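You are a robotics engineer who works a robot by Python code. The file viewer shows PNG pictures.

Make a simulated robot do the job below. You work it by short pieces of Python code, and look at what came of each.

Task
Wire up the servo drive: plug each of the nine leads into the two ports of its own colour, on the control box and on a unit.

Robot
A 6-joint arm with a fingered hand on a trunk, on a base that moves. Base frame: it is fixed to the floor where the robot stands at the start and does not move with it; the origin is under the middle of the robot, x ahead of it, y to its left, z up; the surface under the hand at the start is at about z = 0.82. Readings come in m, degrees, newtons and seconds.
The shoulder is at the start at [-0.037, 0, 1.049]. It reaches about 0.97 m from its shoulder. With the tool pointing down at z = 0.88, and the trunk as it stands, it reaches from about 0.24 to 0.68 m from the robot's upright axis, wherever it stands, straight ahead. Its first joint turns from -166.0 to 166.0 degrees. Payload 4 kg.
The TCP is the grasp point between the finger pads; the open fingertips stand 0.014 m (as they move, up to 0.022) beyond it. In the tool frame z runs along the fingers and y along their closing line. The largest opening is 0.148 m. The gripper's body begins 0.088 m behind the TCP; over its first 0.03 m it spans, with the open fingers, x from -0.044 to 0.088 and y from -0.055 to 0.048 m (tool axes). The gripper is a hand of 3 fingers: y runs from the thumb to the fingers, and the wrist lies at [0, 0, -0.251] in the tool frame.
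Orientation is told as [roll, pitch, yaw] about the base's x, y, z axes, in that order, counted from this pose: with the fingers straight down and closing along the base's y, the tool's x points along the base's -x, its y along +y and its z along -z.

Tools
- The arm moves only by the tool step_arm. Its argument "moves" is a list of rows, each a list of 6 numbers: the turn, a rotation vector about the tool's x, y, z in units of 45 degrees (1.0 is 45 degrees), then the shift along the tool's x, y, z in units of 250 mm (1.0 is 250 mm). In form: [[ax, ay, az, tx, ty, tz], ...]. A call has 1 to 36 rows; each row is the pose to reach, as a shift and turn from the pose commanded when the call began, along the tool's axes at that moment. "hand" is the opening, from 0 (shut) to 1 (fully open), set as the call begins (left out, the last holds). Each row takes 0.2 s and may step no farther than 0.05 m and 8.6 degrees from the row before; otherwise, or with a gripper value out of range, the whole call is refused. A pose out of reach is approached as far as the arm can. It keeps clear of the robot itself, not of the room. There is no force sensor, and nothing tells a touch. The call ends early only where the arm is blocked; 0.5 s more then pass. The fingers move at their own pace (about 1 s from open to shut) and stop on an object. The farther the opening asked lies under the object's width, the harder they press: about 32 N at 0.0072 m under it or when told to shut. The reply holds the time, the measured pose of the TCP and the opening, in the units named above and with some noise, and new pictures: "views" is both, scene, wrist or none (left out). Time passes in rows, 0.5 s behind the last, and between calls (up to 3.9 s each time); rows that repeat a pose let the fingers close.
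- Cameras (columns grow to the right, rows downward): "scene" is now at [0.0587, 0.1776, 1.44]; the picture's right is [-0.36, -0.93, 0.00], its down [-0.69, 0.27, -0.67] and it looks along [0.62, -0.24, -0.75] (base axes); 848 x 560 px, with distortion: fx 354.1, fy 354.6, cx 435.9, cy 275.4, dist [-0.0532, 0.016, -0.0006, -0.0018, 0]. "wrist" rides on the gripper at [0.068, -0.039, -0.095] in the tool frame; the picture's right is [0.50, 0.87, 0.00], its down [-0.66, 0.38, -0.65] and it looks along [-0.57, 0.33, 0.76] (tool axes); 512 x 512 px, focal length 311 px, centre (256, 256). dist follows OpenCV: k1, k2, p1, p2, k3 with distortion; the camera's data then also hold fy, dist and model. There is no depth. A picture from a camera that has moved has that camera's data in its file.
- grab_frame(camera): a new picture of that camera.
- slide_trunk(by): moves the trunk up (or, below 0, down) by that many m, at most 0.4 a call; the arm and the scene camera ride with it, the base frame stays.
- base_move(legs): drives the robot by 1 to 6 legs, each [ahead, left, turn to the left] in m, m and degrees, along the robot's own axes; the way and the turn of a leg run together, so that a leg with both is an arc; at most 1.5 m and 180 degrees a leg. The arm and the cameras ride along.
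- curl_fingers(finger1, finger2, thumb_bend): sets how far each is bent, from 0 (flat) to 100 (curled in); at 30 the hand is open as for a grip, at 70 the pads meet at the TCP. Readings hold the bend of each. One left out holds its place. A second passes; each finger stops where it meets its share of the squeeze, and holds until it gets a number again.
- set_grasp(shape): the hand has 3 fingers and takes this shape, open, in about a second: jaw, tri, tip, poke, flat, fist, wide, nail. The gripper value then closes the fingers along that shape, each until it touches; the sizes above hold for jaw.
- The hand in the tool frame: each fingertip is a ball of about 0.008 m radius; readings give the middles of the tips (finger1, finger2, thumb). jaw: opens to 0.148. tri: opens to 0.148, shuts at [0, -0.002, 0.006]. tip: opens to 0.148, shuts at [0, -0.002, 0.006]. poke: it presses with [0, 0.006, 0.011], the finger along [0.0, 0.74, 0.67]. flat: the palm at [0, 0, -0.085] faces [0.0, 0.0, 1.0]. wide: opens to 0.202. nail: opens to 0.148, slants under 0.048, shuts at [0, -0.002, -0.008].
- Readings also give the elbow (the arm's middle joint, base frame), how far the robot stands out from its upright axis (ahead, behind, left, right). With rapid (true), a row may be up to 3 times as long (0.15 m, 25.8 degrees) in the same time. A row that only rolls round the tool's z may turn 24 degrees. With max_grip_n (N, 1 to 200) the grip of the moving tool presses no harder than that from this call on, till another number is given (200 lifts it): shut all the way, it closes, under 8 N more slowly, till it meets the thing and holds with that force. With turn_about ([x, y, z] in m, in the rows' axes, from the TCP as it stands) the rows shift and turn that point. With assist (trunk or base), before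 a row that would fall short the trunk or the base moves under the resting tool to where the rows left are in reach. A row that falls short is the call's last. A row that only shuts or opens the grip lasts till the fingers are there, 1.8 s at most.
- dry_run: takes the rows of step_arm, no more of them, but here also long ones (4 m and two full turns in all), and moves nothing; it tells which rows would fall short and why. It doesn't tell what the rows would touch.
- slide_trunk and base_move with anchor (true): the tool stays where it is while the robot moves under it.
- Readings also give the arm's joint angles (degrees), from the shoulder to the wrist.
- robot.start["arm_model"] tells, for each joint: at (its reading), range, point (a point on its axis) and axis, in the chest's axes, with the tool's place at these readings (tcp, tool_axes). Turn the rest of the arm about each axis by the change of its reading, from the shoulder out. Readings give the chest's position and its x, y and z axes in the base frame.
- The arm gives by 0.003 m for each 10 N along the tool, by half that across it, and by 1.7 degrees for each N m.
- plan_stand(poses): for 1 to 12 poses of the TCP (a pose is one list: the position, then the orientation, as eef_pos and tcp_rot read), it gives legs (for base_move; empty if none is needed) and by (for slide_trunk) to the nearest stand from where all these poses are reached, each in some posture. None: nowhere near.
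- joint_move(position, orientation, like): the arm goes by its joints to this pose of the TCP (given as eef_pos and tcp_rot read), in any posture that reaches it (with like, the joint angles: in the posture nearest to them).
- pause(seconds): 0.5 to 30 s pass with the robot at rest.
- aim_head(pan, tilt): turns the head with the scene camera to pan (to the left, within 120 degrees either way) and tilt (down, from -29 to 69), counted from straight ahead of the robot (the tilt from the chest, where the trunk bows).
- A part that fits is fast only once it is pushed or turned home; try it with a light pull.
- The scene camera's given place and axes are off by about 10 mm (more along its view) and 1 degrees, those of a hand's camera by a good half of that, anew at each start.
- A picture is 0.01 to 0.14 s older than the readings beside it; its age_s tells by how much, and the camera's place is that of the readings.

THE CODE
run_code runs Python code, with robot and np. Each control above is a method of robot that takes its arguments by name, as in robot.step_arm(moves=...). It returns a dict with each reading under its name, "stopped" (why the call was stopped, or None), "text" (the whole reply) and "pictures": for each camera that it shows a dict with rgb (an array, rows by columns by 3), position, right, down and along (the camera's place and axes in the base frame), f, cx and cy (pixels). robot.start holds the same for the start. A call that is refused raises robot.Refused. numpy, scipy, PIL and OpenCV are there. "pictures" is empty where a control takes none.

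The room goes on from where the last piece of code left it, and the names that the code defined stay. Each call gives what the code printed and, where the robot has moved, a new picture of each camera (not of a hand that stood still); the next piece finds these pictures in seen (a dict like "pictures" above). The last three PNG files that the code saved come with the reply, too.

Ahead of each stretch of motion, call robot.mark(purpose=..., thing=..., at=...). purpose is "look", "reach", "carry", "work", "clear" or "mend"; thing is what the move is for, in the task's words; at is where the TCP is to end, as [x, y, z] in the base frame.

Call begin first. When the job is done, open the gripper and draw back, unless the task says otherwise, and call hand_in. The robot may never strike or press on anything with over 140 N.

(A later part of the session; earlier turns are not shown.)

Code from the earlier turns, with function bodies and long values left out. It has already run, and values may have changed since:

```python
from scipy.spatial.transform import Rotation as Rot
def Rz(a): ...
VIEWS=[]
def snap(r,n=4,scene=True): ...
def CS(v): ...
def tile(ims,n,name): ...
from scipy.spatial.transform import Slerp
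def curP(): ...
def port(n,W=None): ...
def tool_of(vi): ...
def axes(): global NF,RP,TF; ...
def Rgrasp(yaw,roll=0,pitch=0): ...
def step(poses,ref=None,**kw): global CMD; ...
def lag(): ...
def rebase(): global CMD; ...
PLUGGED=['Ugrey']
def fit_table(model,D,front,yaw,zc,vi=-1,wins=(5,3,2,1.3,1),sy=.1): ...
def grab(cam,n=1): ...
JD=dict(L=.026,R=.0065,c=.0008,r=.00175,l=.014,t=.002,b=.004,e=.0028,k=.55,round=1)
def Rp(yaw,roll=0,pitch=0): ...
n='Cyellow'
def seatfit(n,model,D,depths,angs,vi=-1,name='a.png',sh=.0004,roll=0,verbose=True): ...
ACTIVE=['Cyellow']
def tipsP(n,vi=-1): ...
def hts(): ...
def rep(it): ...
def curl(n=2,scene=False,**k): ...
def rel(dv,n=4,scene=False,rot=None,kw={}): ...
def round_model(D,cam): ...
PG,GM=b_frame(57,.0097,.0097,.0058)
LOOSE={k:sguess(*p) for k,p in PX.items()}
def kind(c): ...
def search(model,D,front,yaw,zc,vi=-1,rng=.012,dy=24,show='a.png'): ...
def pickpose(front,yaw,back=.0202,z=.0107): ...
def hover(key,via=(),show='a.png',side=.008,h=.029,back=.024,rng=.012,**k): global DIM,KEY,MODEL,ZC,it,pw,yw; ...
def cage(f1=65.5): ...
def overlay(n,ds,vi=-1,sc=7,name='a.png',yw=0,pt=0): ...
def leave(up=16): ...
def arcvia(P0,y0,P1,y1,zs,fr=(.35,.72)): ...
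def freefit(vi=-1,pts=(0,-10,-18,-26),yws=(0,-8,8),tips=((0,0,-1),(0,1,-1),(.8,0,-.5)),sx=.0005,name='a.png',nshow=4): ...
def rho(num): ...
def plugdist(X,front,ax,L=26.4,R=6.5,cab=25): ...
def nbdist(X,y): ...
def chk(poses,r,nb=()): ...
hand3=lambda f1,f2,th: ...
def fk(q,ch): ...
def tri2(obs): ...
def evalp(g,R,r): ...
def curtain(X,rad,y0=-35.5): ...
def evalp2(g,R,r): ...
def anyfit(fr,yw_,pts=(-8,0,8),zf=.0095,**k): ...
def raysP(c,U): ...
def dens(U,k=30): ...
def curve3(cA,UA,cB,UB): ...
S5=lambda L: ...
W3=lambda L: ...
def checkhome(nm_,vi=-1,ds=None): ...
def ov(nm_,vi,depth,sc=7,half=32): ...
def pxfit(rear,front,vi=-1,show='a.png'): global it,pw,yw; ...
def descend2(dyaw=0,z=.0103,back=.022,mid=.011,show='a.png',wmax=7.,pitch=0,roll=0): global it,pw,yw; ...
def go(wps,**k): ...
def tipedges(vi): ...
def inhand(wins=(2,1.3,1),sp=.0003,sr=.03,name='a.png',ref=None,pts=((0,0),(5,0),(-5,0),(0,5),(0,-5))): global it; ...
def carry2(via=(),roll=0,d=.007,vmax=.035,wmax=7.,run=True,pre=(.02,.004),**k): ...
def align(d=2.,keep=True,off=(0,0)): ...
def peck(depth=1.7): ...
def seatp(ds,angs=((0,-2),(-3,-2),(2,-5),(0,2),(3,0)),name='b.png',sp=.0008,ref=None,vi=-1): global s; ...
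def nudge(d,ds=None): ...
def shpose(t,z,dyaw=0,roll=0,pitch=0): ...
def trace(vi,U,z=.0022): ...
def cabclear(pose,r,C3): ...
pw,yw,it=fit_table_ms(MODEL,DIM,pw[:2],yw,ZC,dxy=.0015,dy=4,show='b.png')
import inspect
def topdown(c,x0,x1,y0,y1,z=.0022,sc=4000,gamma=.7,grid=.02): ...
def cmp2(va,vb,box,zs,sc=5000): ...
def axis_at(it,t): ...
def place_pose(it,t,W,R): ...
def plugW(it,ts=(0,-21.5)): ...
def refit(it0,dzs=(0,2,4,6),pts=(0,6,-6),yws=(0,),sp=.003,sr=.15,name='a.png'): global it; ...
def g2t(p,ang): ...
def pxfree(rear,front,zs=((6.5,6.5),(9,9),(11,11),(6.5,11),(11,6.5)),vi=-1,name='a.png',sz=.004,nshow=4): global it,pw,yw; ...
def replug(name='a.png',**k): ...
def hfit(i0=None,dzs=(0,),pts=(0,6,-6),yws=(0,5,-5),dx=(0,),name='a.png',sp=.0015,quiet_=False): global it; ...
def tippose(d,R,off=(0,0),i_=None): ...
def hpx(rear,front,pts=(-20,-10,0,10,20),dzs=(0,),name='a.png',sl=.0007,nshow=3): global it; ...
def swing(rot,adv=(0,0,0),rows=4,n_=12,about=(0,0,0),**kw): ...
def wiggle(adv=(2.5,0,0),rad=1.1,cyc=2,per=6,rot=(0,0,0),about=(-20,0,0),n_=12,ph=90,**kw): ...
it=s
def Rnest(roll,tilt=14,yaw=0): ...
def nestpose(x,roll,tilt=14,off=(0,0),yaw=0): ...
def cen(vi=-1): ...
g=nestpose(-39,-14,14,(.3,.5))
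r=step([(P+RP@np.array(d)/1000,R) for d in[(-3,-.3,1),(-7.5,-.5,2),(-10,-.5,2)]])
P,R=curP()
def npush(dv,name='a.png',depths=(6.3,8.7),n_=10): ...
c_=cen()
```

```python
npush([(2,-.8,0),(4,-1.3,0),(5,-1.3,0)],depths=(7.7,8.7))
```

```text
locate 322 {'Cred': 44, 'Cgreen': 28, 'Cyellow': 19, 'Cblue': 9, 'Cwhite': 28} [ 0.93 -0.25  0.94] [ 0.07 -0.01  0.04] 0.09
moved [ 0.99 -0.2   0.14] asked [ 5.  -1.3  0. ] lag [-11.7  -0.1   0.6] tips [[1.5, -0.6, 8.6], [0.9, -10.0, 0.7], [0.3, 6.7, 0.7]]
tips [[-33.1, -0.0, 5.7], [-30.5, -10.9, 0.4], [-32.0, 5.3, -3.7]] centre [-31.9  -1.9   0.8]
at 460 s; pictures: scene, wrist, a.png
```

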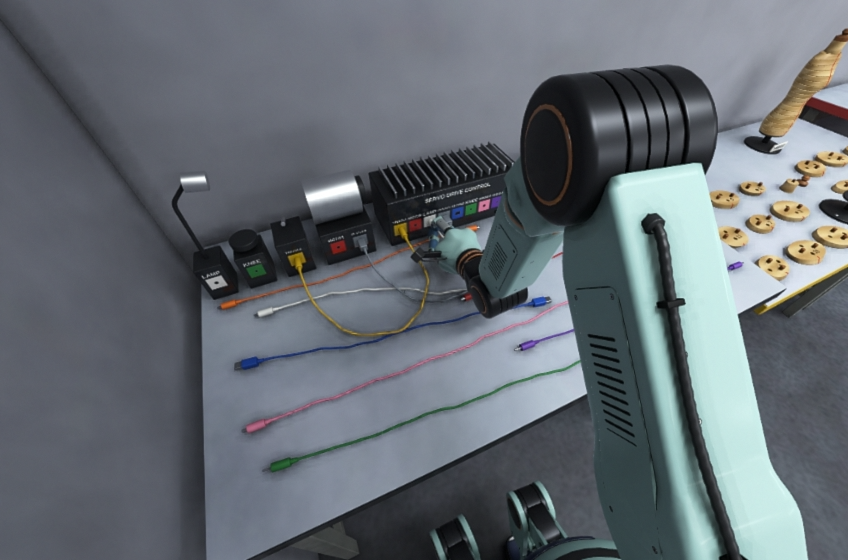

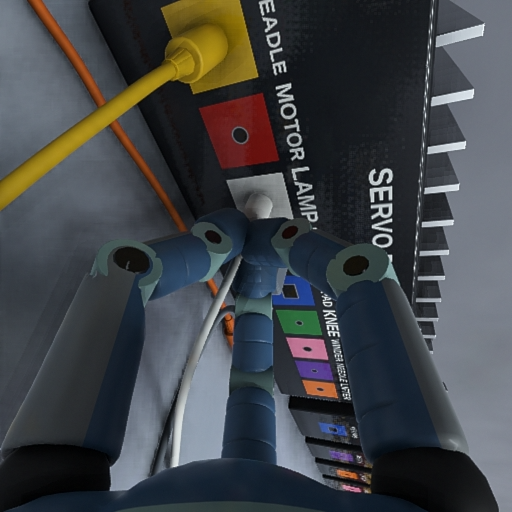

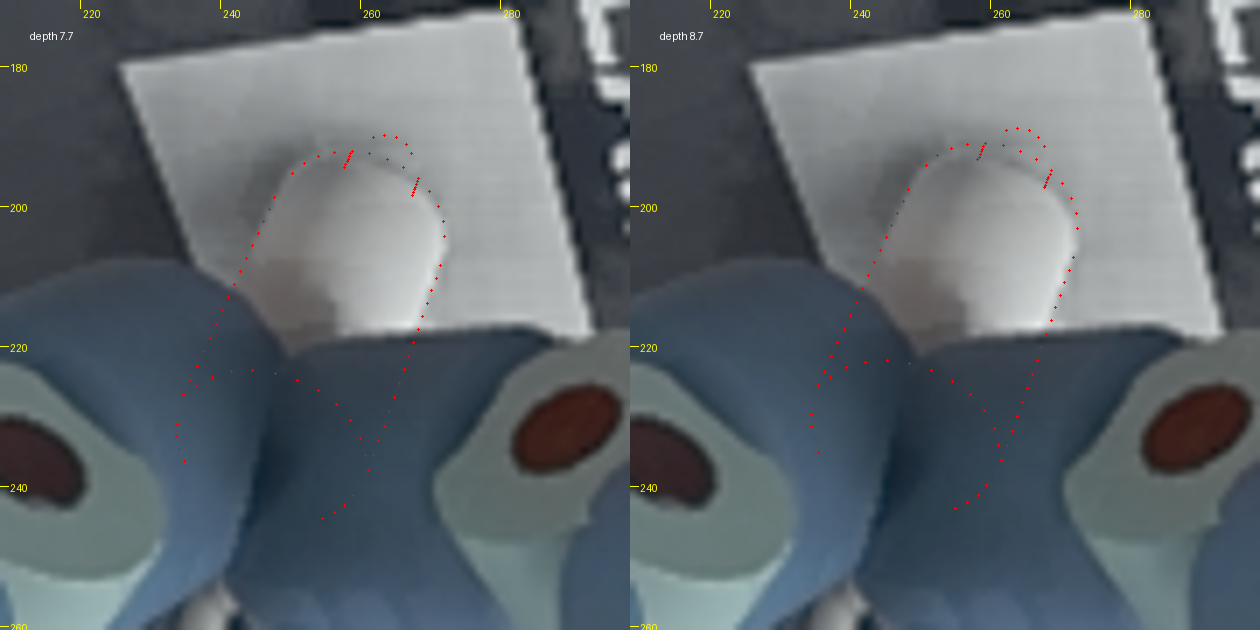

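```python
npush([(2,.4,0),(4,.6,0)],depths=(7.7,8.7),name='b.png')
lg=lag();print(lg)
v=rel([(lg[0]*.4,0,0),(lg[0]*.85,0,0),(lg[0]-2.5,0,0),(lg[0]-4,0,0)],n=2)
v=curl(finger1=62.5,finger2=67,thumb_bend=65.5,n=16)
s=seatfit(n,MODEL,DIM,[6.5,7.5,8.7],[(0,0),(3,0),(0,-3)],sh=.0003,name=None);rep(s)
overlay(n,[6.5,7.7,8.7],sc=6)
```

```text
locate 323 {'Cred': 44, 'Cgreen': 29, 'Cyellow': 16, 'Cblue': 8, 'Cwhite': 28} [1.14 0.25 0.31] [ 0.09 -0.01  0.02] 0.08
moved [ 0.55 -1.37  1.23] asked [4.  0.6 0. ] lag [-15.1  -2.1   1.8] tips [[0.6, 2.5, 7.7], [0.7, -7.2, -0.9], [-0.0, 9.7, -1.3]]
tips [[-33.3, 1.3, 5.1], [-29.8, -9.8, -0.6], [-31.3, 6.4, -5.1]] centre [-31.5  -0.7  -0.2]
[-15.1  -2.1   1.8]
locate 324 {'Cred': 44, 'Cgreen': 38, 'Cyellow': 19, 'Cblue': 18, 'Cwhite': 26} [ 0.33  0.69 -0.62] [ 0.05 -0.09  0.09] 0.09
moved [-3.4   1.78 -1.78] asked [-19.1   0.    0. ] lag [ 0.6 -0.2  0.1] tips [[8.0, -1.1, 12.8], [2.9, -9.6, 0.2], [1.2, 7.1, 0.1]]
locate 325 {'Cred': 44, 'Cgreen': 44, 'Cgrey': 6, 'Cyellow': 18, 'Cblue': 26, 'Cwhite': 23} [0.99 1.39 0.06] [ 0.1  -0.01  0.  ] 0.08
bend [62.0, 66.0, 64.0] tips [[15.5, 0.9, 23.3], [-2.8, -11.6, -5.4], [-2.0, 15.1, -3.2]] lag [-1.  -1.4 -0.5]
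score 51 med 0.17 depth 7.3 ang [-0.1 -3.4  3.4] rear [-27.7  -1.7  -1.6] hole [-0.  0.]
score 51 med 0.17 depth 7.3 ang [-0.  -3.4  3.4] rear [-27.7  -1.7  -1.6] hole [-0.  0.]
score 51 med 0.17 depth 7.3 ang [-0.  -3.4  3.4] rear [-27.7  -1.7  -1.6] hole [-0.  0.]
tips [[-29.3, 5.4, 22.1], [-36.3, -14.9, -7.3], [-37.8, 11.7, -11.1]]
325 G [34.2 -1.  -7.5] [13.  15.4 -0.8] n 61 sc 51 med 0.17 f1,f2,th in plug [[-26.2, 7.2, 23.7], [-36.0, -12.6, -5.1], [-36.2, 13.9, -8.9]]
at 463 s; pictures: scene, wrist, b.png, a.png
```

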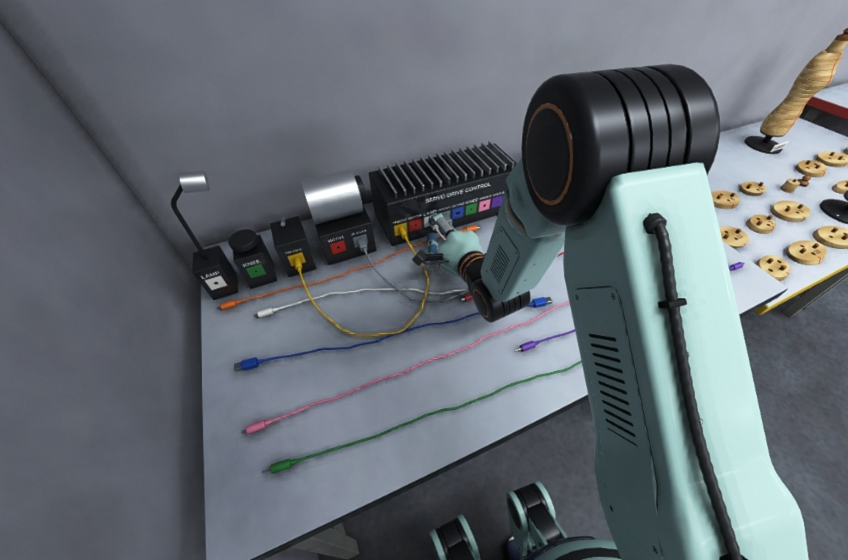

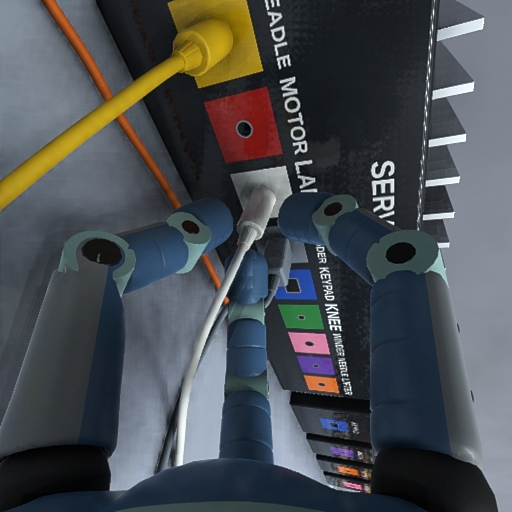

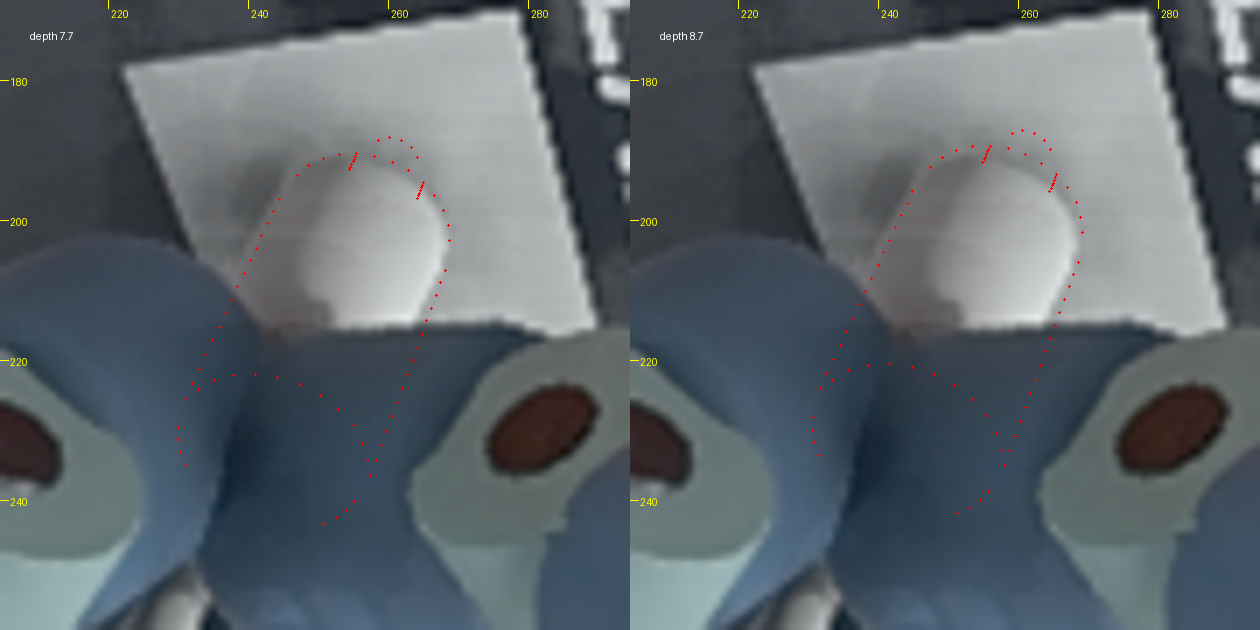

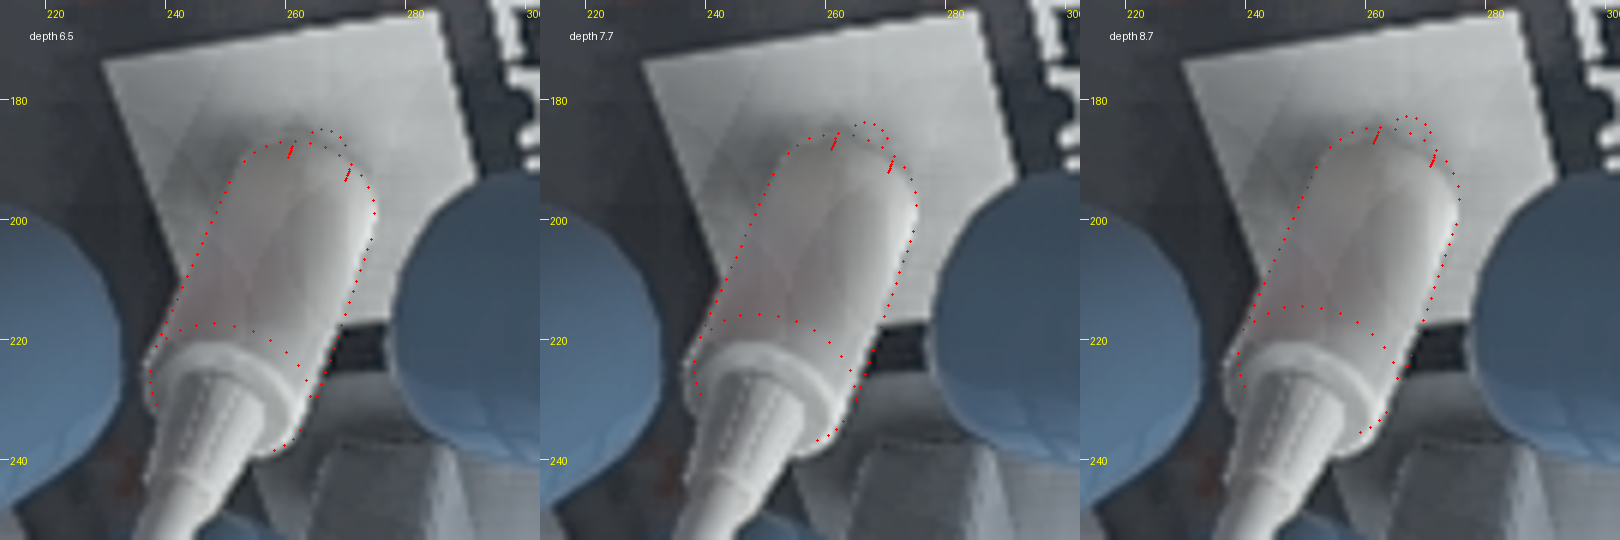

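```python
for nm_ in('Cyellow','Uyellow'):
    print(nm_)
    for vi in range(100,240):
        p,R=tool_of(vi);P=((p+R@PG-port(nm_))@RP*1000)
        if np.linalg.norm(P[1:])<12 and -50<P[0]<-20: print(vi,VIEWS[vi]['r']['clock'],P.round(1),VIEWS[vi]['r']['bend'],tipsP(nm_,vi).tolist())
```

```text
Cyellow
101 164.6 [-37.1  -6.7  -5. ] [100.0, 72.0, 34.0] [[-79.5, -7.2, 28.2], [-35.6, -9.9, -0.6], [-37.7, 4.9, -7.4]]
102 165.7 [-37.2  -6.7  -5.2] [100.0, 62.0, 34.0] [[-79.6, -7.2, 27.9], [-42.6, -28.5, -8.3], [-37.8, 4.9, -7.7]]
103 166.8 [-29.5  -1.3  -4.2] [100.0, 61.0, 34.0] [[-72.2, -2.7, 28.6], [-34.5, -22.9, -7.2], [-30.7, 8.9, -6.5]]
107 173.0 [-39.9   2.1   1.3] [100.0, 65.0, 34.0] [[-80.7, 8.0, 36.0], [-42.1, -10.9, -2.2], [-39.5, 13.9, -1.5]]
108 173.8 [-36.    0.9   5.3] [100.0, 65.0, 34.0] [[-78.1, 3.9, 38.7], [-37.1, -12.3, 1.7], [-36.4, 12.6, 2.4]]
109 175.0 [-24.    0.9   7.1] [100.0, 65.0, 34.0] [[-66.0, 4.0, 40.7], [-27.3, -10.9, 2.7], [-24.4, 12.7, 4.2]]
110 176.0 [-22.9   1.1   7.2] [100.0, 62.0, 34.0] [[-65.0, 4.2, 40.7], [-28.5, -18.6, 5.1], [-23.3, 12.8, 4.3]]
111 177.2 [-46.3  -7.   -4.5] [100.0, 62.0, 34.0] [[-88.9, -8.8, 28.5], [-50.3, -27.0, -7.5], [-47.7, 4.7, -7.0]]
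112 178.5 [-46.3  -7.1  -4.6] [100.0, 66.0, 34.0] [[-88.8, -8.8, 28.4], [-46.6, -19.1, -6.9], [-47.6, 4.7, -7.1]]
113 179.4 [-46.3  -7.1  -4.6] [100.0, 69.0, 34.0] [[-88.8, -8.9, 28.4], [-46.4, -14.5, -4.6], [-47.7, 4.6, -7.1]]
114 180.3 [-46.4  -7.2  -4.5] [100.0, 71.0, 34.0] [[-89.0, -8.9, 28.5], [-45.4, -11.7, -1.4], [-48.2, 6.0, -8.5]]
115 182.2 [-46.3  -7.1  -4.6] [100.0, 70.0, 33.0] [[-88.9, -8.9, 28.4], [-46.1, -14.0, -4.4], [-48.7, 6.4, -9.2]]
116 183.3 [-40.3  -7.8  -5.3] [100.0, 70.0, 33.0] [[-82.9, -9.6, 27.7], [-40.2, -14.8, -3.6], [-42.8, 5.8, -9.8]]
117 184.6 [-40.   -7.8  -5. ] [100.0, 72.0, 33.0] [[-82.5, -9.6, 28.0], [-39.4, -12.4, -2.2], [-42.4, 5.7, -9.6]]
118 185.7 [-40.1  -7.8  -5.1] [100.0, 69.0, 33.0] [[-82.6, -9.6, 27.9], [-39.7, -17.0, -5.4], [-42.5, 5.7, -9.6]]
119 186.4 [-40.   -7.9  -2.7] [100.0, 69.0, 33.0] [[-82.6, -9.6, 30.3], [-39.7, -17.1, -3.0], [-42.4, 5.7, -7.3]]
120 187.7 [-40.   -7.9  -2.9] [100.0, 72.0, 33.0] [[-82.6, -9.6, 30.1], [-37.9, -11.4, 1.7], [-42.4, 5.6, -7.4]]
138 212.5 [-32.9  -8.9  -5.5] [61.0, 61.0, 64.0] [[-23.1, 17.4, 2.8], [-17.6, -24.6, 1.9], [-43.5, -5.0, 5.1]]
139 213.3 [-33.   -7.7  -6.5] [61.0, 61.0, 64.0] [[-22.4, 18.7, 0.4], [-17.0, -23.4, -0.6], [-42.5, -3.7, 5.1]]
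140 214.5 [-33.   -7.9  -7. ] [68.0, 66.0, 64.0] [[-27.6, 8.2, -5.4], [-24.2, -14.8, -5.0], [-42.5, -3.8, 4.6]]
149 225.1 [-42.1  -3.2  -0.1] [67.0, 67.0, 63.0] [[-35.4, 12.1, 2.2], [-35.7, -11.1, 0.6], [-50.5, 1.5, 10.7]]
150 225.9 [-37.8  -3.5   2.3] [67.0, 67.0, 63.0] [[-31.1, 11.7, 4.7], [-31.4, -11.5, 3.0], [-46.3, 1.1, 13.0]]
151 226.6 [-32.4  -3.4   2.5] [67.0, 67.0, 63.0] [[-25.7, 11.8, 4.9], [-26.0, -11.4, 3.2], [-40.9, 1.2, 13.2]]
152 227.5 [-32.9  -3.7   2.9] [70.0, 70.0, 64.0] [[-28.2, 6.7, 6.5], [-28.5, -5.8, 6.0], [-42.3, 0.9, 13.0]]
153 227.5 [-32.9  -3.7   2.9] [70.0, 70.0, 64.0] [[-28.2, 6.7, 6.5], [-28.5, -5.8, 6.0], [-42.3, 0.9, 12.9]]
154 230.0 [-33.9  -4.4   2.8] [65.0, 62.0, 70.0] [[-23.7, 14.6, 8.6], [-22.8, -19.5, 9.9], [-37.6, -0.7, 2.5]]
155 232.2 [-33.9  -4.4   2.8] [84.0, 62.0, 66.0] [[-69.3, -17.3, 41.7], [-22.8, -19.5, 9.9], [-43.8, 0.7, -4.1]]
166 244.7 [-45.2   2.5   4.6] [66.0, 69.0, 69.0] [[-31.4, 1.2, 18.4], [-44.3, -5.5, 4.7], [-45.3, 10.9, 4.1]]
167 245.7 [-41.6   0.    2.1] [66.0, 69.0, 69.0] [[-27.8, -1.3, 15.9], [-42.6, -8.4, 2.7], [-42.3, 8.2, 2.6]]
168 245.7 [-41.6   0.    2.1] [66.0, 69.0, 69.0] [[-27.8, -1.3, 15.9], [-42.6, -8.4, 2.7], [-42.3, 8.2, 2.6]]
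169 247.0 [-41.6   0.    2.1] [54.0, 65.0, 64.0] [[-12.1, -2.3, 31.9], [-45.7, -13.9, -1.5], [-43.4, 15.5, -0.5]]
172 250.4 [-43.4   0.3  -9.2] [54.0, 69.0, 70.0] [[-19.3, -0.5, 25.1], [-43.5, -6.9, -9.2], [-43.6, 6.8, -9.4]]
173 251.3 [-41.4   1.2 -10. ] [54.0, 70.0, 70.0] [[-17.2, 0.4, 24.3], [-41.6, -5.8, -9.4], [-41.6, 7.7, -10.2]]
174 252.7 [-41.2   1.2 -10.1] [63.0, 69.0, 70.0] [[-25.6, 0.3, 10.8], [-41.0, -6.7, -10.6], [-41.4, 7.7, -10.3]]
175 253.6 [-42.    0.8  -6.1] [64.0, 69.0, 68.0] [[-27.5, 2.0, 10.4], [-42.1, -6.6, -6.7], [-43.0, 9.6, -5.4]]
176 254.3 [-37.5   0.   -5.1] [64.0, 69.0, 68.0] [[-23.1, 1.2, 9.3], [-37.6, -7.5, -5.7], [-38.0, 10.0, -5.5]]
177 254.3 [-37.5   0.   -5.1] [64.0, 69.0, 68.0] [[-23.1, 1.2, 9.4], [-37.6, -7.5, -5.7], [-38.0, 10.0, -5.5]]
178 255.5 [-35.5  -0.1  -6.1] [63.0, 68.0, 70.0] [[-20.0, -2.1, 13.9], [-33.4, -10.1, -7.3], [-33.4, 6.6, -6.1]]
179 256.7 [-32.8   1.5  -5. ] [66.0, 69.0, 70.0] [[-20.8, 0.7, 9.6], [-33.6, -7.2, -6.2], [-31.2, 10.2, -5.9]]
180 257.9 [-31.3   1.4  -3.6] [65.0, 68.0, 70.0] [[-18.0, 1.2, 10.9], [-32.7, -7.9, -5.5], [-29.2, 9.3, -4.6]]
181 259.0 [-33.    1.1  -4.1] [66.0, 69.0, 70.0] [[-20.9, 4.6, 12.1], [-30.8, -6.4, -6.1], [-31.2, 9.7, -4.7]]
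182 260.2 [-32.3   1.6  -4.2] [59.0, 63.0, 63.0] [[-12.3, 1.6, 22.8], [-36.0, -16.3, -9.2], [-35.1, 20.1, -9.6]]
Uyellow
194 278.1 [-39.4   0.2   5. ] [61.0, 70.0, 64.0] [[-23.0, 1.1, 29.6], [-42.7, -8.4, 6.1], [-41.9, 15.6, 3.0]]
195 278.7 [-32.5  -1.6   2. ] [61.0, 70.0, 64.0] [[-16.2, -0.7, 26.6], [-35.8, -10.2, 3.0], [-35.0, 13.8, -0.0]]
196 279.8 [-27.6  -2.1   0.3] [61.0, 70.0, 64.0] [[-11.3, -1.2, 24.9], [-30.3, -10.7, 1.8], [-30.2, 13.3, -1.7]]
197 281.0 [-26.6  -2.1   0.3] [67.0, 68.0, 68.0] [[-17.5, -2.0, 14.9], [-28.6, -13.8, -0.9], [-26.4, 8.4, -0.4]]
198 281.7 [-24.7  -3.    2.4] [67.0, 68.0, 68.0] [[-15.5, -2.8, 17.0], [-25.4, -13.4, 1.3], [-24.5, 7.5, 1.7]]
203 288.4 [-38.2   0.7   2.8] [61.0, 67.0, 67.0] [[-22.6, -0.8, 28.1], [-38.8, -11.4, 1.6], [-37.2, 13.2, 0.5]]
204 289.2 [-30.8   1.3   3.9] [61.0, 67.0, 67.0] [[-15.3, -0.2, 29.2], [-31.5, -10.8, 2.7], [-29.8, 13.8, 1.6]]
205 290.2 [-29.9   1.4   4. ] [60.0, 63.0, 62.0] [[-13.2, 1.0, 30.4], [-34.3, -17.4, -2.4], [-32.5, 20.8, -0.9]]
208 293.2 [-42.3  -1.   -7.5] [60.0, 69.0, 70.0] [[-25.1, -0.9, 18.6], [-41.4, -8.2, -7.4], [-41.5, 5.1, -6.9]]
209 293.8 [-40.4  -0.2  -8.4] [60.0, 69.0, 70.0] [[-23.1, 0.0, 17.7], [-39.4, -7.4, -8.4], [-39.5, 6.0, -7.8]]
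210 294.9 [-40.2  -0.4  -7.6] [64.0, 69.0, 69.0] [[-26.0, -1.6, 11.4], [-40.5, -7.3, -8.4], [-39.9, 8.3, -8.6]]
211 295.8 [-40.7  -0.4  -7.7] [63.0, 69.0, 70.0] [[-26.5, -1.6, 11.2], [-40.8, -8.7, -7.7], [-39.7, 6.2, -7.5]]
212 296.7 [-37.7   1.   -6.5] [64.0, 69.0, 69.0] [[-25.5, 0.8, 11.4], [-38.1, -4.5, -8.6], [-37.5, 10.9, -8.4]]
213 297.7 [-34.7  -0.6  -5.2] [65.0, 69.0, 68.0] [[-22.3, -0.4, 13.6], [-34.9, -9.6, -5.6], [-34.5, 7.7, -4.0]]
214 298.7 [-26.3   0.3  -5.2] [66.0, 68.0, 70.0] [[-14.4, 0.5, 11.7], [-25.2, -9.3, -6.3], [-25.2, 9.6, -6.2]]
215 299.6 [-26.1  -0.4  -5.2] [65.0, 68.0, 69.0] [[-13.7, -1.4, 11.7], [-25.2, -9.5, -6.2], [-25.6, 8.7, -5.1]]
216 300.5 [-25.4  -0.4  -6.5] [61.0, 63.0, 62.0] [[-9.2, -0.3, 18.2], [-29.3, -18.2, -11.8], [-28.2, 18.7, -12.1]]
217 301.4 [-39.4  -0.8  -3.4] [61.0, 63.0, 63.0] [[-23.2, -0.7, 21.4], [-43.3, -18.6, -8.6], [-42.4, 17.8, -7.7]]
218 303.3 [-39.1  -1.3  -4. ] [66.0, 70.0, 68.0] [[-27.3, -0.7, 13.3], [-38.3, -7.5, -3.7], [-39.0, 6.8, -3.7]]
219 304.3 [-36.2   0.9  -4.9] [65.0, 68.0, 70.0] [[-23.9, 1.9, 12.0], [-34.5, -8.4, -5.5], [-32.9, 7.4, -5.9]]
220 305.2 [-31.6   1.1  -4.6] [67.0, 70.0, 67.0] [[-23.1, 1.2, 12.5], [-33.3, -5.9, -5.2], [-33.2, 9.8, -3.9]]
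221 306.1 [-29.7   0.7  -4.4] [66.0, 69.0, 70.0] [[-17.4, 0.6, 12.2], [-30.0, -7.0, -4.8], [-29.1, 8.2, -4.4]]
222 307.0 [-30.9   0.4  -3.3] [66.0, 68.0, 70.0] [[-20.2, 0.2, 15.4], [-29.9, -7.7, -4.0], [-30.1, 9.3, -3.2]]
223 308.1 [-30.6   0.2  -2.9] [61.0, 65.0, 65.0] [[-14.6, -1.4, 21.9], [-32.6, -14.4, -6.8], [-32.2, 15.9, -6.7]]
at 463 s; pictures: none, as the robot has not moved
```

```python
tile([ov('Uyellow',217,10.5),ov('Uyellow',217,13.4),ov('Uyellow',223,10.5),ov('Uyellow',223,13.4),
      ov('Cyellow',315,10.5,half=40,sc=5.6),ov('Cyellow',315,13.4,half=40,sc=5.6),ov('Cyellow',325,10.5,half=40,sc=5.6),ov('Cyellow',325,13.4,half=40,sc=5.6)],4,'a.png')
for vi in(295,315,325):
    q=seatfit('Cyellow',round_model,JD,[11,13.4],[(0,0),(0,-3)],vi=vi,sh=.0003,name=None,verbose=False)
for vi in(216,217,223):
    q=seatfit('Uyellow',round_model,JD,[10,12,13.4],[(0,0),(0,-3)],vi=vi,sh=.0003,name=None,verbose=False)
```

```text
score 58 med 0.14 depth 13.1 ang [-0.   1.4 -0.6] rear [-26.5   0.2   0.7] hole [-0.1  0. ]
tips [[-16.6, -57.6, 23.7], [-36.3, -82.3, -4.9], [-36.2, -59.7, 0.3]]
score 56 med 0.11 depth 13.1 ang [-0.   1.3 -0.6] rear [-26.5   0.2   0.6] hole [-0.1  0.1]
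tips [[-13.6, -60.2, 19.2], [-28.9, -84.7, -2.8], [-31.7, -53.6, -14.1]]
score 50 med 0.15 depth 14.2 ang [-0.  -2.2  0.4] rear [-25.4  -0.2  -0.9] hole [-0.1  0.1]
tips [[-29.3, -64.7, 22.1], [-36.3, -85.1, -7.3], [-37.8, -58.5, -11.1]]
score 49 med 0.15 depth 8.9 ang [0.  0.4 1.1] rear [-30.6  -0.6   0.4] hole [-0.   0.2]
tips [[-9.2, -0.3, 18.2], [-29.3, -18.2, -11.8], [-28.2, 18.7, -12.1]]
score 46 med 0.22 depth 8.8 ang [-0.   0.7  0.8] rear [-30.8  -0.5   0.5] hole [-0.   0.1]
tips [[-23.2, -0.7, 21.4], [-43.3, -18.6, -8.6], [-42.4, 17.8, -7.7]]
score 47 med 0.21 depth 13.4 ang [-0.   1.3 -0.9] rear [-26.2   0.2   0.9] hole [-0.2  0.3]
tips [[-14.6, -1.4, 21.9], [-32.6, -14.4, -6.8], [-32.2, 15.9, -6.7]]
at 463 s; pictures: a.png
```

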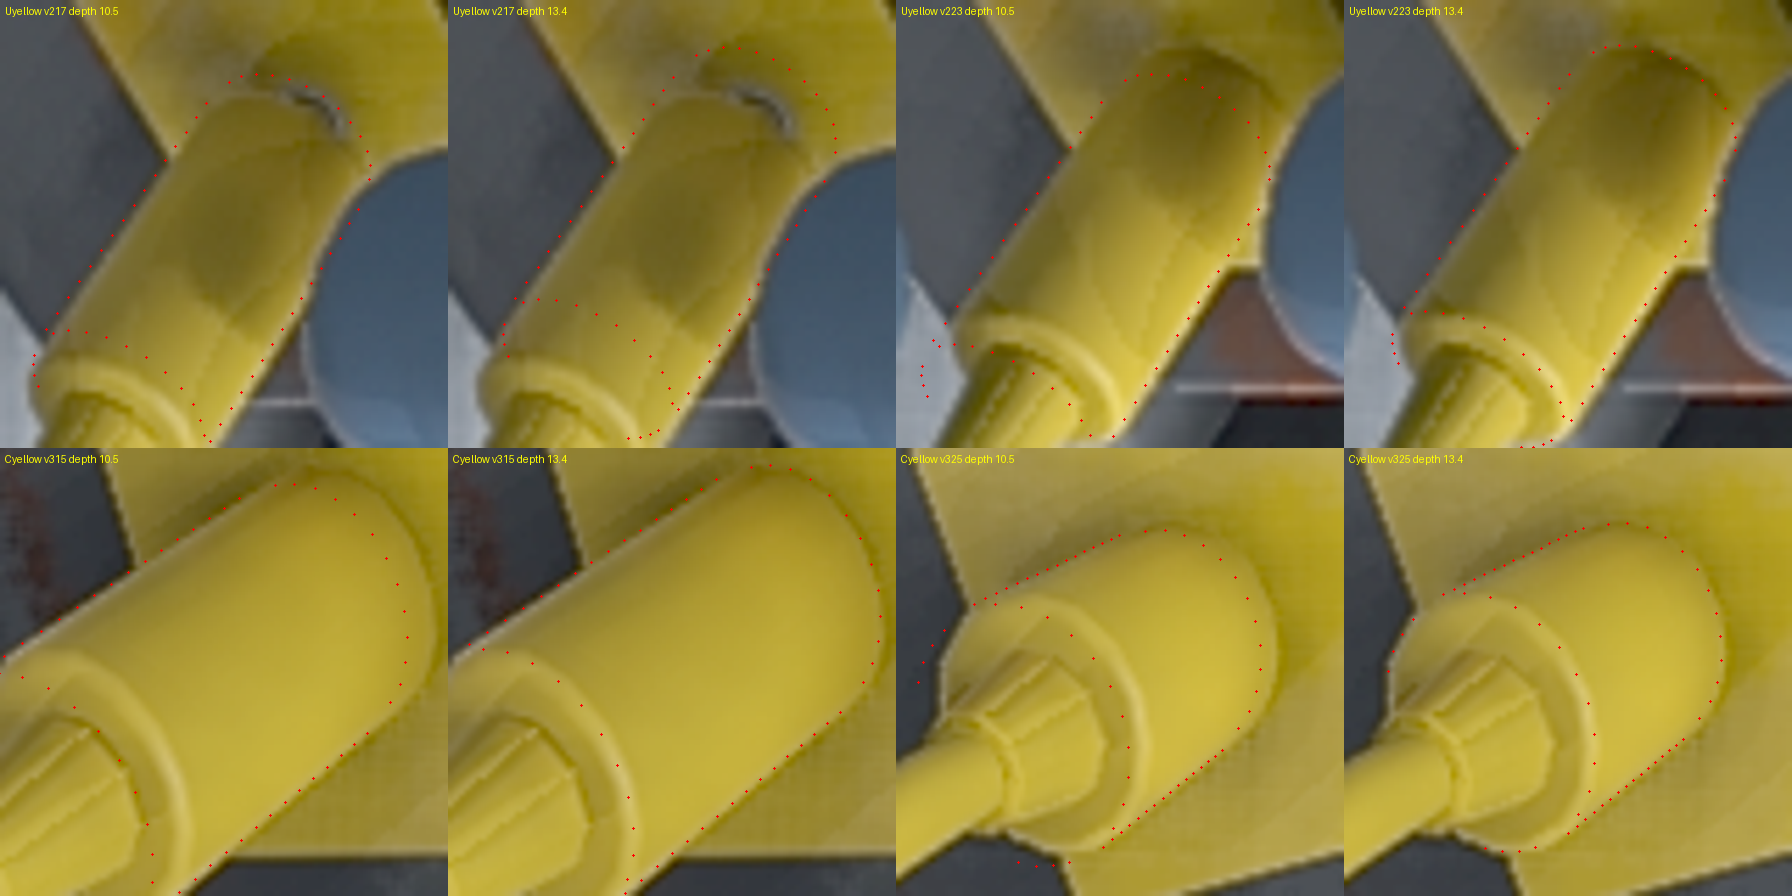

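```python
rebase();c_=cen();P,R=curP();g=nestpose(-37.5,-14,14,(-.3,0))
r=step([(P*.5+g[0]*.5,g[1]),g]);snap(r,1,False)
v=curl(finger1=70.5,finger2=70.8,thumb_bend=70.8,n=4);print(tipsP(n).tolist(),cen())
c_=cen();rebase();o=np.array([0,-c_[1],-c_[2]]);dv=[(3,0,0),(7,0,0),(10,0,0)]
for k in range(12): a=2*np.pi*k/6;dv.append((11+k*.25,2.2*np.cos(a),2.2*np.sin(a)))
dv+=[(14,0,0),(14,0,0)]
npush([tuple(np.array(d)+o) for d in dv],depths=(7.7,8.7),n_=16)
```

```text
locate 327 {'Cred': 44, 'Cgreen': 44, 'Cyellow': 18, 'Cblue': 13, 'Cwhite': 27} [ 0.74  0.3  -0.26] [ 0.08  0.03 -0.05] 0.09
bend [70.0, 69.0, 70.0] tips [[7.5, 0.2, 11.2], [2.2, -9.1, -0.6], [-0.1, 8.4, 0.4]] lag [1.1 0.7 1.1]
[[-34.4, 2.2, 9.6], [-34.8, -9.8, -0.8], [-38.4, 7.0, -4.8]] [-35.9  -0.2   1.3]
locate 328 {'Cred': 44, 'Cgreen': 33, 'Cyellow': 23, 'Cblue': 13, 'Cwhite': 24} [ 1.5  -1.2  -0.15] [ 0.11  0.03 -0.05] 0.09
moved [5.28 1.83 0.76] asked [14.   0.2 -1.3] lag [-8.7  1.6  2.1] tips [[5.4, 0.0, 9.3], [-0.3, -9.6, -1.9], [1.4, 8.1, -0.8]]
tips [[-30.5, 3.3, 7.9], [-31.4, -9.1, -1.9], [-31.3, 8.5, -4.5]] centre [-31.1   0.9   0.5]
at 469 s; pictures: scene, wrist, a.png
```

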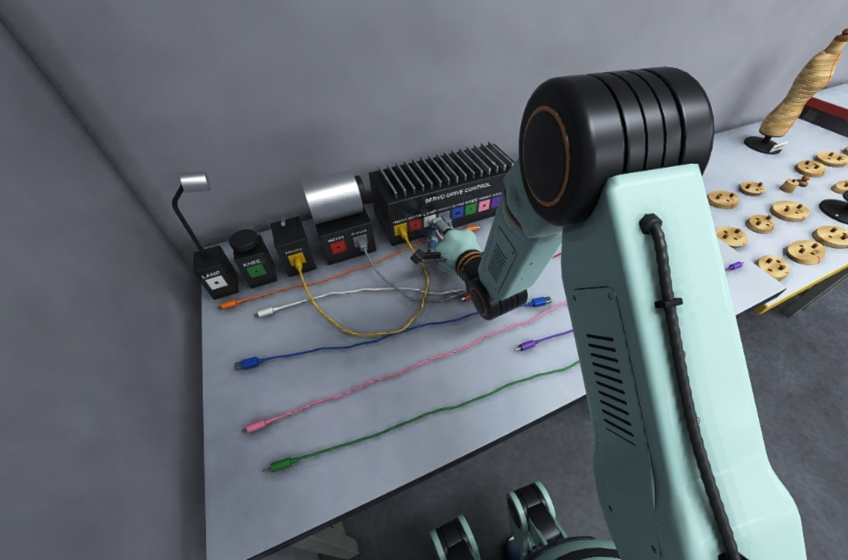

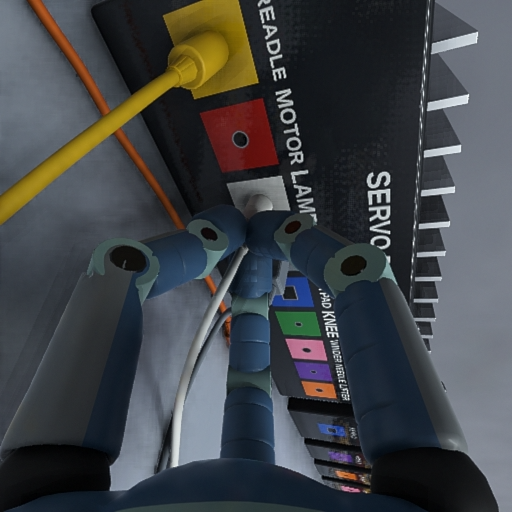

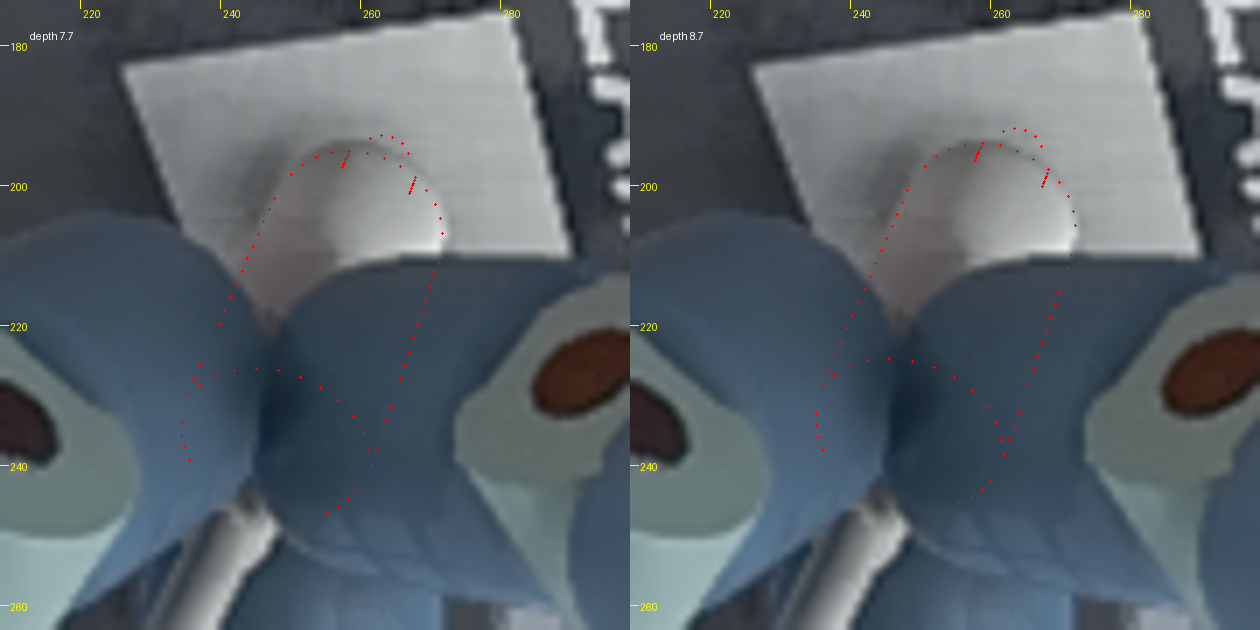

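```python
lg=lag()
v=rel([(lg[0]*.4,0,0),(lg[0]*.85,0,0),(lg[0]-.5,0,0)],n=1)
v=curl(finger1=62.5,finger2=66.5,thumb_bend=65.5,n=16)
s=seatfit(n,MODEL,DIM,[7.5,8.7],[(0,0),(3,0),(0,-3)],sh=.0003,name=None);rep(s)
overlay(n,[7.7,8.7],sc=8)
```

```text
locate 329 {'Cred': 44, 'Cgreen': 35, 'Cyellow': 20, 'Cblue': 12, 'Cwhite': 26} [1.5  1.02 0.89] [ 0.12  0.04 -0.01] 0.09
moved [-1.73 -0.79 -0.51] asked [-9.2  0.   0. ] lag [-1.2  0.8  1.5] tips [[6.4, -0.6, 10.3], [0.8, -8.7, -1.4], [0.4, 8.3, -0.3]]
locate 330 {'Cred': 44, 'Cgreen': 44, 'Cgrey': 9, 'Cyellow': 19, 'Cblue': 26, 'Cwhite': 21} [ 0.66  0.16 -0.  ] [ 0.08 -0.02  0.  ] 0.07
bend [62.0, 66.0, 64.0] tips [[16.0, -0.2, 23.5], [-1.3, -13.2, -2.0], [-1.8, 15.8, -3.6]] lag [ 0.1  0.9 -0.3]
score 51 med 0.18 depth 8.7 ang [ 0.  -1.6 -0.3] rear [-26.4   0.4  -0.7] hole [0.2 0.1]
score 51 med 0.18 depth 8.7 ang [ 0.  -1.7 -0.3] rear [-26.4   0.4  -0.7] hole [0.2 0.1]
score 51 med 0.18 depth 8.7 ang [ 0.  -1.7 -0.3] rear [-26.4   0.3  -0.7] hole [0.2 0.1]
tips [[-25.7, 6.6, 22.0], [-32.6, -13.4, -3.8], [-34.2, 14.3, -12.2]]
330 G [32.4 -2.8 -6.6] [12.  18.1 -4.4] n 62 sc 52 med 0.18 f1,f2,th in plug [[-25.0, 6.2, 22.7], [-32.6, -13.8, -2.9], [-34.7, 13.9, -11.3]]
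at 471 s; pictures: scene, wrist, a.png
```

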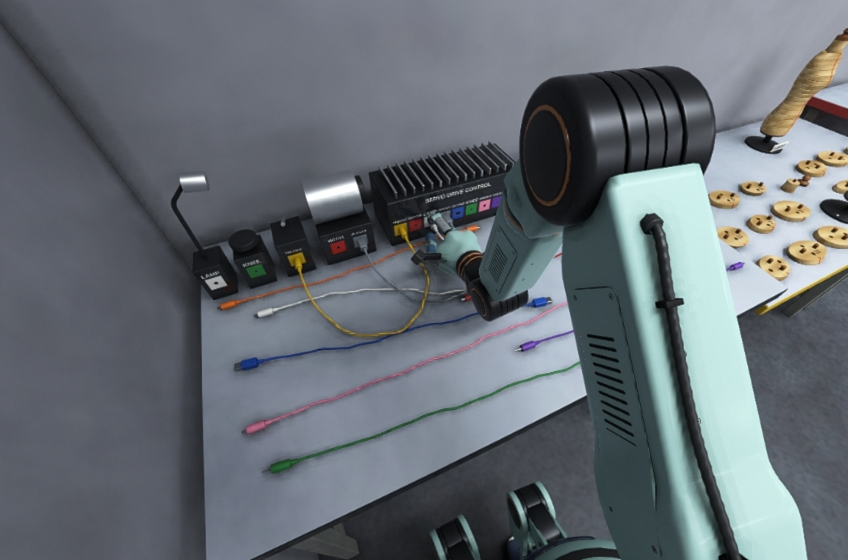

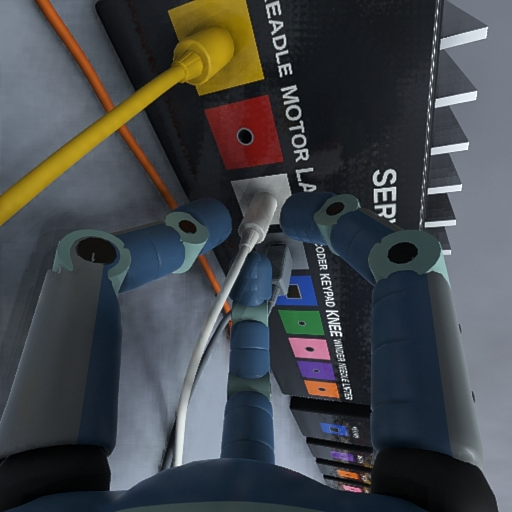

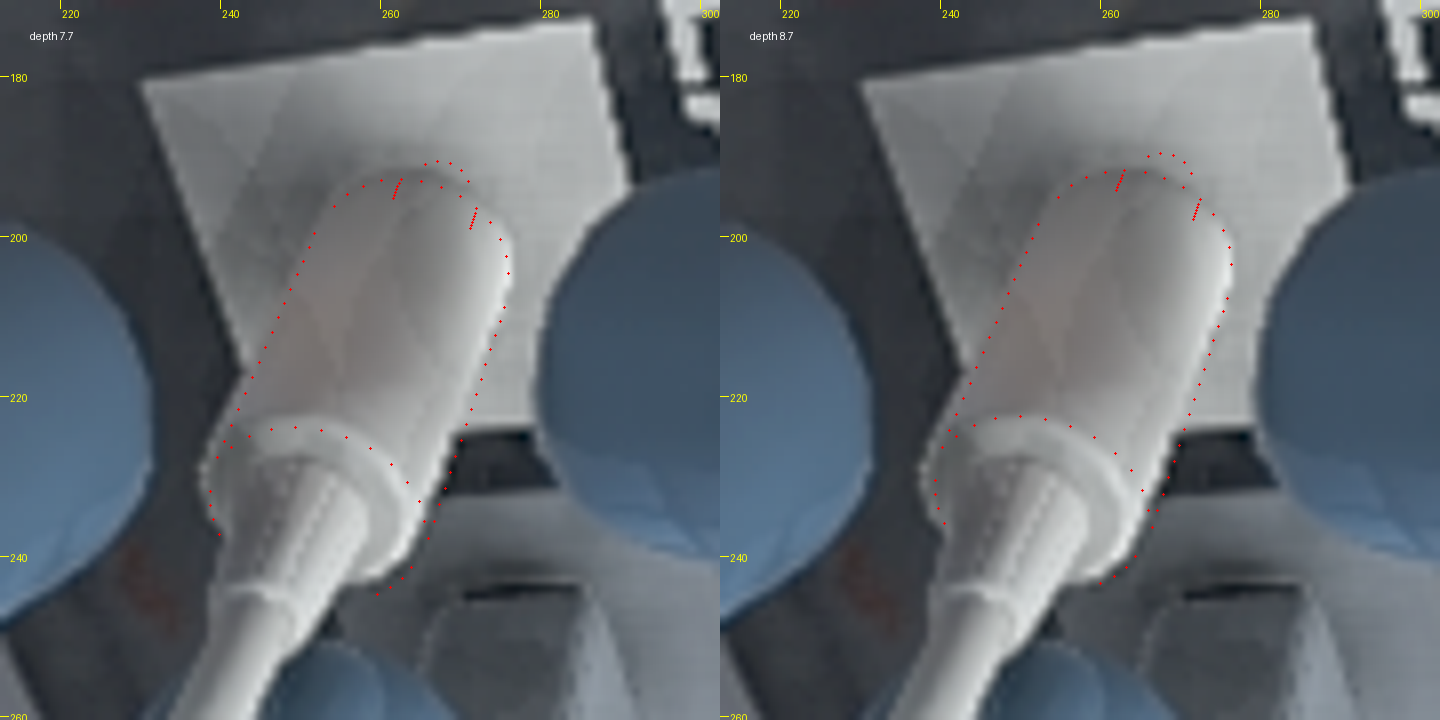

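```python
PLUGGED.append('Cwhite')
v=VIEWS[-1];v['s']=grab('scene',10)
topdown(CS(v),.56,.84,.24,.56,z=.0065,sc=3200).save('a.png')
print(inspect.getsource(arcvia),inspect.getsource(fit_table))
```

```text
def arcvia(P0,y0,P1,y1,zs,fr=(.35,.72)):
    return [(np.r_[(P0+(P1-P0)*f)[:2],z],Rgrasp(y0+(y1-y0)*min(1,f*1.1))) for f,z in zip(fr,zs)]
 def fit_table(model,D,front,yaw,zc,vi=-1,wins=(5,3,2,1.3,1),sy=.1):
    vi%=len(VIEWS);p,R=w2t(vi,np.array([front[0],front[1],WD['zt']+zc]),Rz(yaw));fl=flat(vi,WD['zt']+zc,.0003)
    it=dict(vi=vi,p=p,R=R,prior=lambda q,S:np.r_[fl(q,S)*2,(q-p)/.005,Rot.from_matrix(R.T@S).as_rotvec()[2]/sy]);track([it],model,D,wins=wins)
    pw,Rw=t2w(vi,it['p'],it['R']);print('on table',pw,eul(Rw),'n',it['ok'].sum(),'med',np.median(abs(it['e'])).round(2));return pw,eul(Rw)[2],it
at 471 s; pictures: a.png
```

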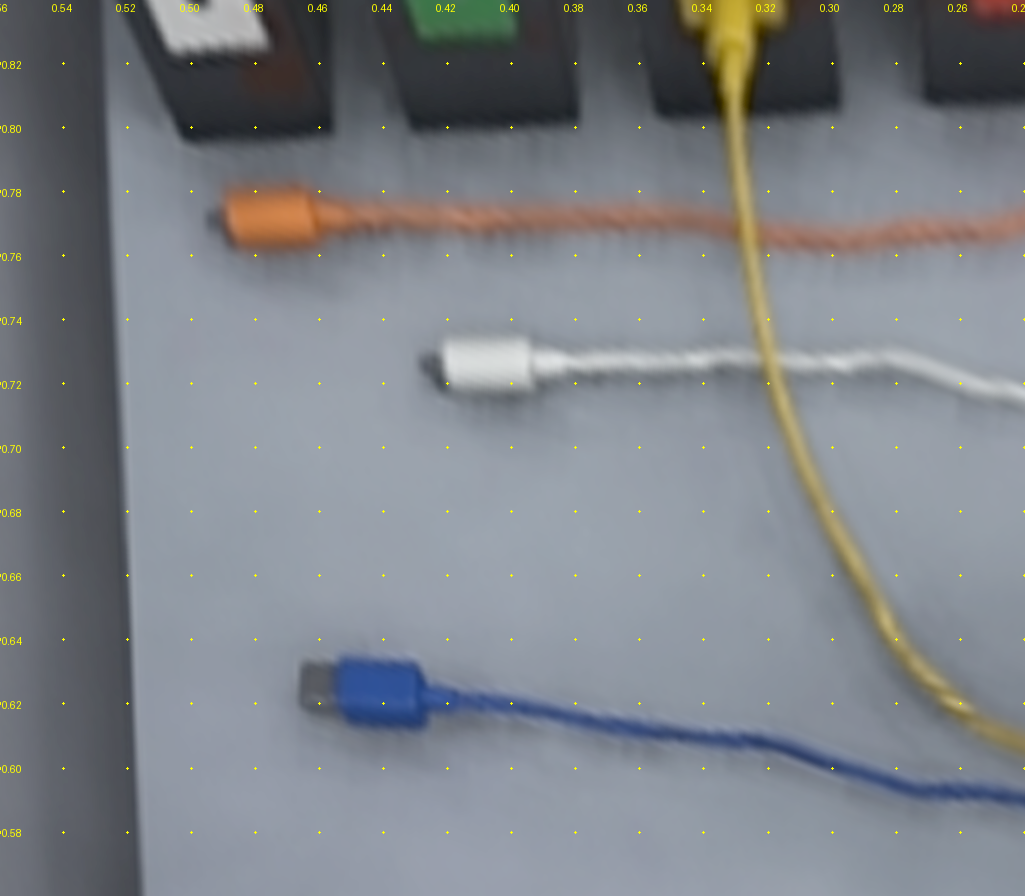

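```python
def hover3(key,via=(),pitch=-30,side=.006,h=.028,back=.022,rng=.010,run=True,vmax=.04,wmax=7.5,**k):
    global KEY,MODEL,DIM,ZC,pw,yw,it
    KEY=key;MODEL,DIM,ZC=kind(key[:-1]);f,y=LOOSE[key]
    P=pickpose(f,y,back,h)[0]+Rz(y)[:,1]*side;R=Rgrasp(y,0,pitch)
    if run: robot.mark(purpose='reach',thing=key[:-1]+' lead plug',at=[float(x) for x in pickpose(f,y)[0]])
    v=go(list(via)+[(P+[0,0,.02]-Rz(y)[:,0]*.004,R),(P,R)],n=10,scene=False,run=run,vmax=vmax,wmax=wmax,**k)
    if run: pw,yw,it=search(MODEL,DIM,f,y,ZC,show='a.png',rng=rng,dy=12)
LOOSE['whiteL']=(np.array([.7255,.4205]),91.)
rebase();P,R=curP()
via=[(P+RP@np.array([-5,0,12])/1000,R),(P+RP@np.array([-18,4,38])/1000,Rp(2,-8,10)),(np.array([.745,.16,.915]),Rgrasp(35,0,-10)),(np.array([.725,.32,.905]),Rgrasp(78,0,-26))]
hover3('whiteL',via,run=False,usecmd=False)
```

```text
clearance mm: {'Cgrey': (-0.1, 'f2dip', 0), 'Cwhite': (3.1, 'f2tip', 0)}
18 rows; q min [ -20.   16.   71. -153.  -61.   51.] max [  8.  39. 124. -11. -26. 154.] err 0.0
at 471 s; pictures: none, as the robot has not moved
```

```python
robot.mark(purpose='clear',thing='white lead plug',at=[float(x) for x in via[1][0]])
hover3('whiteL',via,usecmd=False)
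n='Uwhite';ACTIVE[:]=[n];rep(it);print(hts())
```

```text
clearance mm: {'Cgrey': (-0.1, 'f2dip', 0), 'Cwhite': (3.1, 'f2tip', 0)}
18 rows; q min [ -20.   16.   71. -153.  -61.   51.] max [  8.  39. 124. -11. -26. 154.] err 0.0
locate 331 {'Ugreen': 22, 'Uwhite': 10} [ 0.39 -0.36 -0.19] [-0.   -0.01  0.03] 0.04
miss mm [-1.4 -1.8 -5.5] deg [-0.1  0.3 -0.2] lag [-1.4 -1.8 -5.5] bend [62.0, 66.0, 65.0] tips [[15.6, -1.0, 23.0], [-1.3, -13.2, -2.0], [-1.3, 14.9, -2.9]]
found [0.7266 0.4205 0.8275] 91.1 off guess [1.1 0. ] 0.1 scores [24, 37, 37, 23, 37] med 0.14
331 G [28.6 -8.5 -1.8] [ -0.5 -30.1   0.4] n 41 sc 37 med 0.14 f1,f2,th in plug [[1.2, 7.3, 28.0], [-26.0, -4.6, 14.8], [-26.3, 23.5, 14.2]]
[34.6 21.3 20.7]
at 475 s; pictures: scene, wrist, a.png
```

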